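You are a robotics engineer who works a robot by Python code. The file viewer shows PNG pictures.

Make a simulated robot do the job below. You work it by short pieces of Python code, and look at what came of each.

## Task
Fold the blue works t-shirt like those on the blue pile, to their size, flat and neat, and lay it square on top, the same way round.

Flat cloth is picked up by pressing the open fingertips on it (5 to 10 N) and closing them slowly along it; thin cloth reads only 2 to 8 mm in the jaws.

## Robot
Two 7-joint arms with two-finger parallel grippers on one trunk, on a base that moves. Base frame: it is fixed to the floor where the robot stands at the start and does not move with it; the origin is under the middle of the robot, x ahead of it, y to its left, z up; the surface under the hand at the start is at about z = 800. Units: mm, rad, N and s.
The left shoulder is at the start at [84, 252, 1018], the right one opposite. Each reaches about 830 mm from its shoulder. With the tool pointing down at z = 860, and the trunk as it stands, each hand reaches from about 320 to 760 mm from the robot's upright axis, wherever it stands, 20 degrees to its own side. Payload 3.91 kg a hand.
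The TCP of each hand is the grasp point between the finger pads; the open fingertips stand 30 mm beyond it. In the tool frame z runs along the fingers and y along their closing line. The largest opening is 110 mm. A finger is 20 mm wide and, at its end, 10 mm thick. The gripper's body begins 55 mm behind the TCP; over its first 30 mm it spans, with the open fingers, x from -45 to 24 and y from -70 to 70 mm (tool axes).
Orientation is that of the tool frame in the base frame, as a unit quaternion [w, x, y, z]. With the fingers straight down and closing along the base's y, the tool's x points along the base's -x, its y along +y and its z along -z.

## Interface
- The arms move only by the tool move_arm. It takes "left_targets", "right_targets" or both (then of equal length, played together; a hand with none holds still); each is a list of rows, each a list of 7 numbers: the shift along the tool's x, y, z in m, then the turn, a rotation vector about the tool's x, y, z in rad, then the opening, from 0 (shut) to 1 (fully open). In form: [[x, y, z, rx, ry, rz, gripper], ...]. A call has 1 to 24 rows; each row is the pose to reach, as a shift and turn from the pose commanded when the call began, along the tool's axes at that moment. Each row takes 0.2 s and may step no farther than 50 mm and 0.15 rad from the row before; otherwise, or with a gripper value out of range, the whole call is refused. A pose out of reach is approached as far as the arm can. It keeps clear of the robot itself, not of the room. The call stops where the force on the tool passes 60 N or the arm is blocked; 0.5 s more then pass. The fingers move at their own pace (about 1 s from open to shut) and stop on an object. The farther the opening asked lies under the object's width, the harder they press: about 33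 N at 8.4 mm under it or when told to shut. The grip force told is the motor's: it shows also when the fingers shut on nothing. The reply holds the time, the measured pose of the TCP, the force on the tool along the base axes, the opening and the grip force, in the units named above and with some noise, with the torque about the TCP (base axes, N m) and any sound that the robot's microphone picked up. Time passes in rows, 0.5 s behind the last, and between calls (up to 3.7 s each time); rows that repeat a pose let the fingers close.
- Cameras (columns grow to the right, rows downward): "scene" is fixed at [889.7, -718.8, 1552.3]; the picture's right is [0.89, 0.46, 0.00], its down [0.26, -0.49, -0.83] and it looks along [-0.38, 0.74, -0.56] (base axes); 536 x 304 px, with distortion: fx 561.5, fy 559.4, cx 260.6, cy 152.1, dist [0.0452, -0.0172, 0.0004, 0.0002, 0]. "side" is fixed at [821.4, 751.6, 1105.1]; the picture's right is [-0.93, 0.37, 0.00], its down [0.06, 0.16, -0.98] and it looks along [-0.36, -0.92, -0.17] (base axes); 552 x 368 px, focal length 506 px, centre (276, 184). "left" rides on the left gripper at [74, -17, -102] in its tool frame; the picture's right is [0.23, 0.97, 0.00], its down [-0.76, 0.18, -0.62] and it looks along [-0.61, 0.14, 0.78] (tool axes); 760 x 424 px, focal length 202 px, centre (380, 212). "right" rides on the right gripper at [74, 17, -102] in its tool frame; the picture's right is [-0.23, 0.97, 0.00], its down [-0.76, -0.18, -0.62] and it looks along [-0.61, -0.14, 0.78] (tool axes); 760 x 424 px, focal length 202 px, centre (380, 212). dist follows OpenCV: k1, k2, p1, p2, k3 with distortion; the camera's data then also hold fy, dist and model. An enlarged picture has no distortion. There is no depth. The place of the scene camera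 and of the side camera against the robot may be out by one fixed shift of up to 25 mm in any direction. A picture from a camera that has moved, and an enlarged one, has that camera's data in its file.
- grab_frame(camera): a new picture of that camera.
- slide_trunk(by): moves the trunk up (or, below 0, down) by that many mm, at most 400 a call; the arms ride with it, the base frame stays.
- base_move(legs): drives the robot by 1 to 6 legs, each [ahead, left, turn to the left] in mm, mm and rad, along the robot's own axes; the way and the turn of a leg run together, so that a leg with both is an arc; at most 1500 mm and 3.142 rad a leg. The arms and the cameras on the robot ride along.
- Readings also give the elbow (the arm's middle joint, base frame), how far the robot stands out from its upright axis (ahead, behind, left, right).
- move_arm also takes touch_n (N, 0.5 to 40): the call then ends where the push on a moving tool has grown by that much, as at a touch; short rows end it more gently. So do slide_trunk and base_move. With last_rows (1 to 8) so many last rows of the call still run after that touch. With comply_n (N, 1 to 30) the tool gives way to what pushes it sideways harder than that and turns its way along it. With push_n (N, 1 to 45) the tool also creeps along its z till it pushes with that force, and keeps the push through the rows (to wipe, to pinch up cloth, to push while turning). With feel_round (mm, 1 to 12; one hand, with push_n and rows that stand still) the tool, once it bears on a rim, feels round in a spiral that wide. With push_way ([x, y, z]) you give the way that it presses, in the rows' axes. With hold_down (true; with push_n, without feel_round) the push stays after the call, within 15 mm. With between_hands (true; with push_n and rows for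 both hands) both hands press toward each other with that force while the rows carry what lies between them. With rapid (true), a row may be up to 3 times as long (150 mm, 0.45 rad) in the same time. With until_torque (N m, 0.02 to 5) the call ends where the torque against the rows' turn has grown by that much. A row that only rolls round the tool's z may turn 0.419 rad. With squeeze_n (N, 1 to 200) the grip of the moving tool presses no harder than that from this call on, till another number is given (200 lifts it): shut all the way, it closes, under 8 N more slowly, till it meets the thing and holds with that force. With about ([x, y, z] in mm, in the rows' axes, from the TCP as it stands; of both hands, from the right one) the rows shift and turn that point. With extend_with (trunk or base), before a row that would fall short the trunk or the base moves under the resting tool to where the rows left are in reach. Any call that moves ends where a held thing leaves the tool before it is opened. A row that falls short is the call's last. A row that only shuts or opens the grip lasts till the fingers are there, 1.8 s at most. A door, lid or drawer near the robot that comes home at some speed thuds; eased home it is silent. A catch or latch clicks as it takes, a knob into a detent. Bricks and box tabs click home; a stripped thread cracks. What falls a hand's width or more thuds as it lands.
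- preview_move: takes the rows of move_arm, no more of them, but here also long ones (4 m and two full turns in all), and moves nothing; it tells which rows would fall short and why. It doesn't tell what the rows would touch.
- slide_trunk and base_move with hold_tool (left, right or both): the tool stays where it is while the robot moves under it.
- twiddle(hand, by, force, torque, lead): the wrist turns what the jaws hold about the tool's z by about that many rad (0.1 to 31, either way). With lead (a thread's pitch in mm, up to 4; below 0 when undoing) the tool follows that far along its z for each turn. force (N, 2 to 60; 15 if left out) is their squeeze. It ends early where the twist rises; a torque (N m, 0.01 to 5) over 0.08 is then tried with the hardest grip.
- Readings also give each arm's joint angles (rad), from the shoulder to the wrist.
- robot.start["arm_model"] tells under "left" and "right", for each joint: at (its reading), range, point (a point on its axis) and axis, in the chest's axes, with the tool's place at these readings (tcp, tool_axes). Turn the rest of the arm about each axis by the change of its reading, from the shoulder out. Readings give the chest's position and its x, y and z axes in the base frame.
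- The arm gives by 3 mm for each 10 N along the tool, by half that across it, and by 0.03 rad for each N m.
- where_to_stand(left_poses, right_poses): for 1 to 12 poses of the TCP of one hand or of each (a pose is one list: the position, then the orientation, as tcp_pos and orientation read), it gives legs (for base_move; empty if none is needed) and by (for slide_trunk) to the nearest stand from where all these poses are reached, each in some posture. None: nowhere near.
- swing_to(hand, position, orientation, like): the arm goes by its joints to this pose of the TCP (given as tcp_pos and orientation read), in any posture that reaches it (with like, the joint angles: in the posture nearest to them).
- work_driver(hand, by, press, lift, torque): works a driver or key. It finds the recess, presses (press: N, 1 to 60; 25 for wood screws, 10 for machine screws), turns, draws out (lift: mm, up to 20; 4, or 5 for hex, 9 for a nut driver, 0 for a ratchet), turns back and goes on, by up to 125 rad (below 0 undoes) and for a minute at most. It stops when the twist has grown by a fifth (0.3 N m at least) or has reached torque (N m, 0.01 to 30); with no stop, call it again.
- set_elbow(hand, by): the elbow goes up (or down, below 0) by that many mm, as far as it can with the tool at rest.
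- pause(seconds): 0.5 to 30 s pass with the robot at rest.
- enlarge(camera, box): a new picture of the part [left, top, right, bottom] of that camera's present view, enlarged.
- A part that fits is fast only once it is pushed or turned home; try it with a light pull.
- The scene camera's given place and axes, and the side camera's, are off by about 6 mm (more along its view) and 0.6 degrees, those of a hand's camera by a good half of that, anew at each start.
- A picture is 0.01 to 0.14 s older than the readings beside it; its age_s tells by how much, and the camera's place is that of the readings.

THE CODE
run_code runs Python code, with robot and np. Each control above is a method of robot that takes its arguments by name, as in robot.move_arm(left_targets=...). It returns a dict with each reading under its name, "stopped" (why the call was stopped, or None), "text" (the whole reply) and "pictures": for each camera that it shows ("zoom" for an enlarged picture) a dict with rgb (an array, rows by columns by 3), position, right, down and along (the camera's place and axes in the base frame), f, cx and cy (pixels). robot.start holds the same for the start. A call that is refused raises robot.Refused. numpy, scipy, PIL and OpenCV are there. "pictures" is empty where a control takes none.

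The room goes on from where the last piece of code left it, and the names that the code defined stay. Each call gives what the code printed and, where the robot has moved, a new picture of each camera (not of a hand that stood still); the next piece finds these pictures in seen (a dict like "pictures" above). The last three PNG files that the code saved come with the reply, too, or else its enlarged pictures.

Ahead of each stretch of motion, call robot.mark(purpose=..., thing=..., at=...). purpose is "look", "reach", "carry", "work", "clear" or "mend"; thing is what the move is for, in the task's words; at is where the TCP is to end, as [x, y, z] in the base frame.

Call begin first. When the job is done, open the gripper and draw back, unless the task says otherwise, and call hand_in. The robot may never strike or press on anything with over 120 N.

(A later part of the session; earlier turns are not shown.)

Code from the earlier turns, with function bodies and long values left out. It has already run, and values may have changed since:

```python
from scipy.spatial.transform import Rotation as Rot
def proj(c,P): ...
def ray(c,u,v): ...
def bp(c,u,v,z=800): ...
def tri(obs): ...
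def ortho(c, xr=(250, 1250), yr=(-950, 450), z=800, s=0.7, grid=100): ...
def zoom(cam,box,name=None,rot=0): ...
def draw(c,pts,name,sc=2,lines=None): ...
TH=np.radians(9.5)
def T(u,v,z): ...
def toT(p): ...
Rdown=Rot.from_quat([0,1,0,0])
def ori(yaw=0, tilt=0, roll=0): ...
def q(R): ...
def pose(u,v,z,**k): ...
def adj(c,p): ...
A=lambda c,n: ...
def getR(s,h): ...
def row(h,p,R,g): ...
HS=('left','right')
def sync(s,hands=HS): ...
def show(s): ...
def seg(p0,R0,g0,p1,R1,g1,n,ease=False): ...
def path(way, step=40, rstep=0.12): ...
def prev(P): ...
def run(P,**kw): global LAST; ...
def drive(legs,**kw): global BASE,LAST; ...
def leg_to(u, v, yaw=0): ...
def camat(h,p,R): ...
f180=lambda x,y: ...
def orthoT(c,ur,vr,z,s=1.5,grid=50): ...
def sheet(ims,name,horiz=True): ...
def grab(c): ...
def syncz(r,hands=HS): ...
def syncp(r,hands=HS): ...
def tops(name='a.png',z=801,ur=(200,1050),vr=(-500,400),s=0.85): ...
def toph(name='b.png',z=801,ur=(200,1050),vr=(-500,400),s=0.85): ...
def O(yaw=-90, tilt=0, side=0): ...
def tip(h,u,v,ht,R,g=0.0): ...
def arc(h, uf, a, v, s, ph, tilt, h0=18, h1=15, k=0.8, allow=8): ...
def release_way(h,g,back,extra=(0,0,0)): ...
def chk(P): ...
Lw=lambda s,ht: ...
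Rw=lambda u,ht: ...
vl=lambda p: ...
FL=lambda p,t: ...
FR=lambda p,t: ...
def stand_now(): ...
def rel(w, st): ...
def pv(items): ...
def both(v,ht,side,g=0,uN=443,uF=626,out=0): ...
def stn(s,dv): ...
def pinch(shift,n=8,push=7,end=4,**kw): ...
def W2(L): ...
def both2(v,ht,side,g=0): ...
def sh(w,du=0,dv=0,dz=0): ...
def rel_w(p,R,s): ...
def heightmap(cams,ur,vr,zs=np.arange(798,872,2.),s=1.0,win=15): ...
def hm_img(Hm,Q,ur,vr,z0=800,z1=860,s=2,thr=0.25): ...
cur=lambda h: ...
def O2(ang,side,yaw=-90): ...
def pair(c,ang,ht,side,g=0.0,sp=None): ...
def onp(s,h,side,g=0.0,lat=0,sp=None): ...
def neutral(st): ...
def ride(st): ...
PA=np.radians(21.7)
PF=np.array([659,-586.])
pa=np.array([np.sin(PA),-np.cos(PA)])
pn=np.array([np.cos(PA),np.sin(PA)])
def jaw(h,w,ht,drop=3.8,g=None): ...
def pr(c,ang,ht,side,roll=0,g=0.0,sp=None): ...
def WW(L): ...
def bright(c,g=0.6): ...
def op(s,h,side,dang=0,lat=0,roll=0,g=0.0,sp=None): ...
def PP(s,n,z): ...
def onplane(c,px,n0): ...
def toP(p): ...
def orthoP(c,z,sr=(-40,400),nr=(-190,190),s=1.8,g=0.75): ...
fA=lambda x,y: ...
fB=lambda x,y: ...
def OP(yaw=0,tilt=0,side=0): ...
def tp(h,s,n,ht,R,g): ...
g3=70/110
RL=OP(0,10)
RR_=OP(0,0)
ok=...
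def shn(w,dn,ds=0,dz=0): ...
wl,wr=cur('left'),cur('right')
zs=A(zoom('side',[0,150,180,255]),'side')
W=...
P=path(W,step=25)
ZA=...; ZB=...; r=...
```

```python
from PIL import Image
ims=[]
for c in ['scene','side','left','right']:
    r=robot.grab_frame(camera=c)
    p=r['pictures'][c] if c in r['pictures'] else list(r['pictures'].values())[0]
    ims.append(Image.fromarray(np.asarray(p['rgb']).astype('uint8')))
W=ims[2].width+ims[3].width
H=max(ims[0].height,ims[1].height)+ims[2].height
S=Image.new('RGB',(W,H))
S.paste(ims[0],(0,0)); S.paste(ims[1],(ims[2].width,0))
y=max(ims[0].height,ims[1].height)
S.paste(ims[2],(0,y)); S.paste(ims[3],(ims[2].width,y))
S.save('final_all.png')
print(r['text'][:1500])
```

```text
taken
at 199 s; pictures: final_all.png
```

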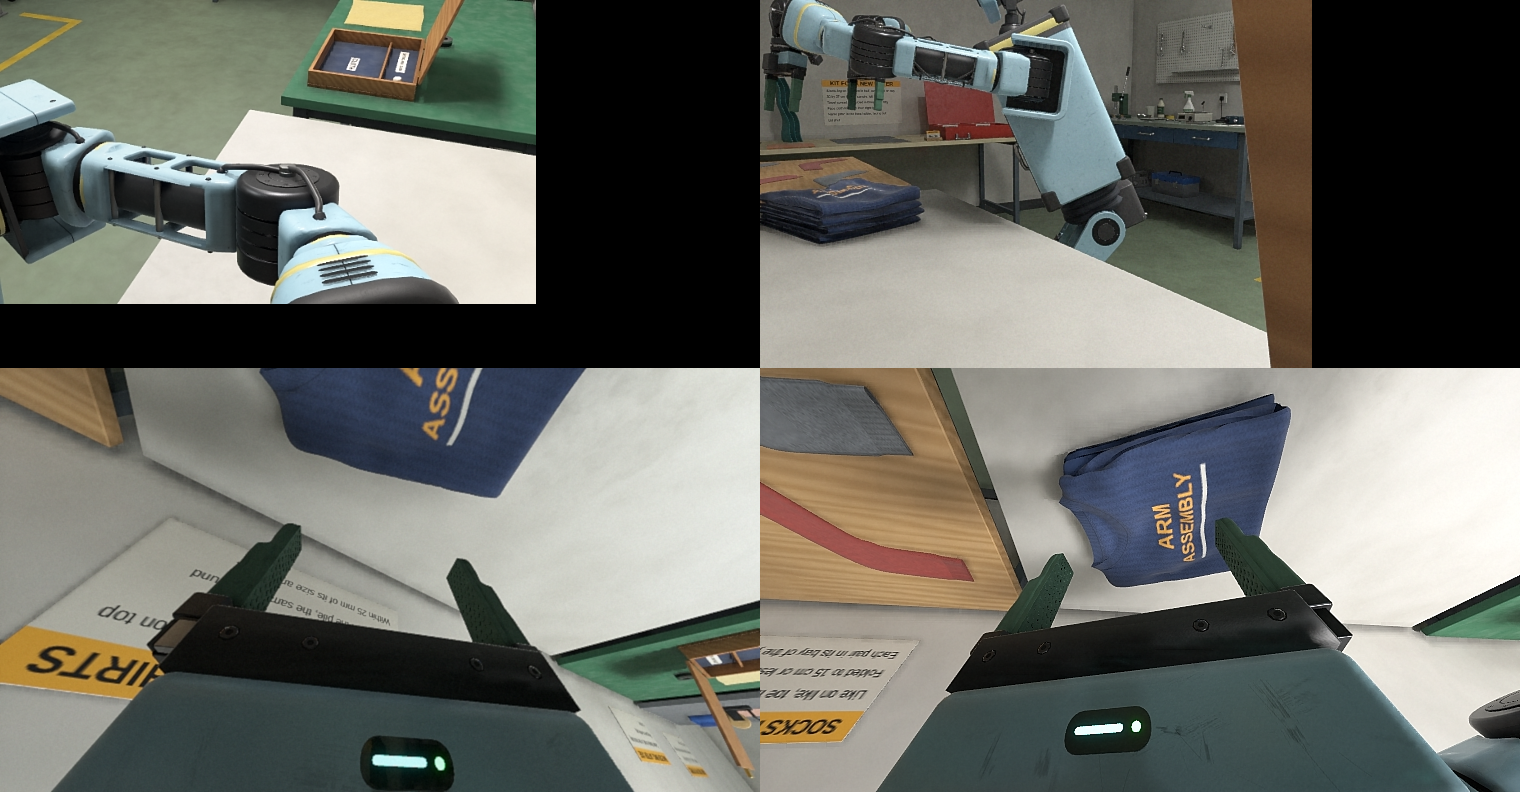

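```python
r1=robot.enlarge(camera='side',box=[0,150,180,270])
r2=robot.enlarge(camera='right',box=[280,10,560,240])
```

```text
at 199 s; pictures: 459_zoom.png, 460_zoom.png
```

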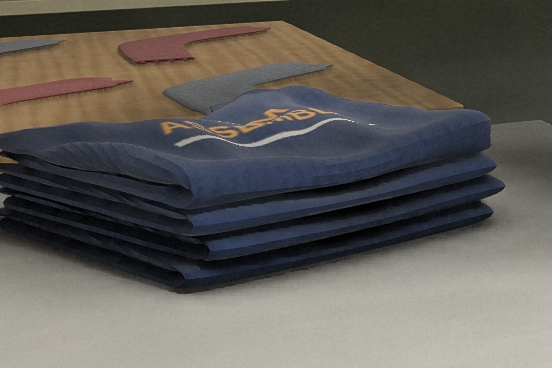

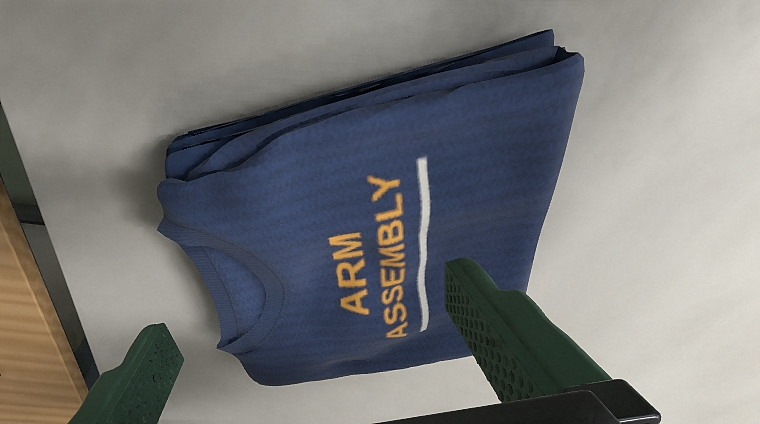

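Request:
hand_in()

```text
Handed in.
```

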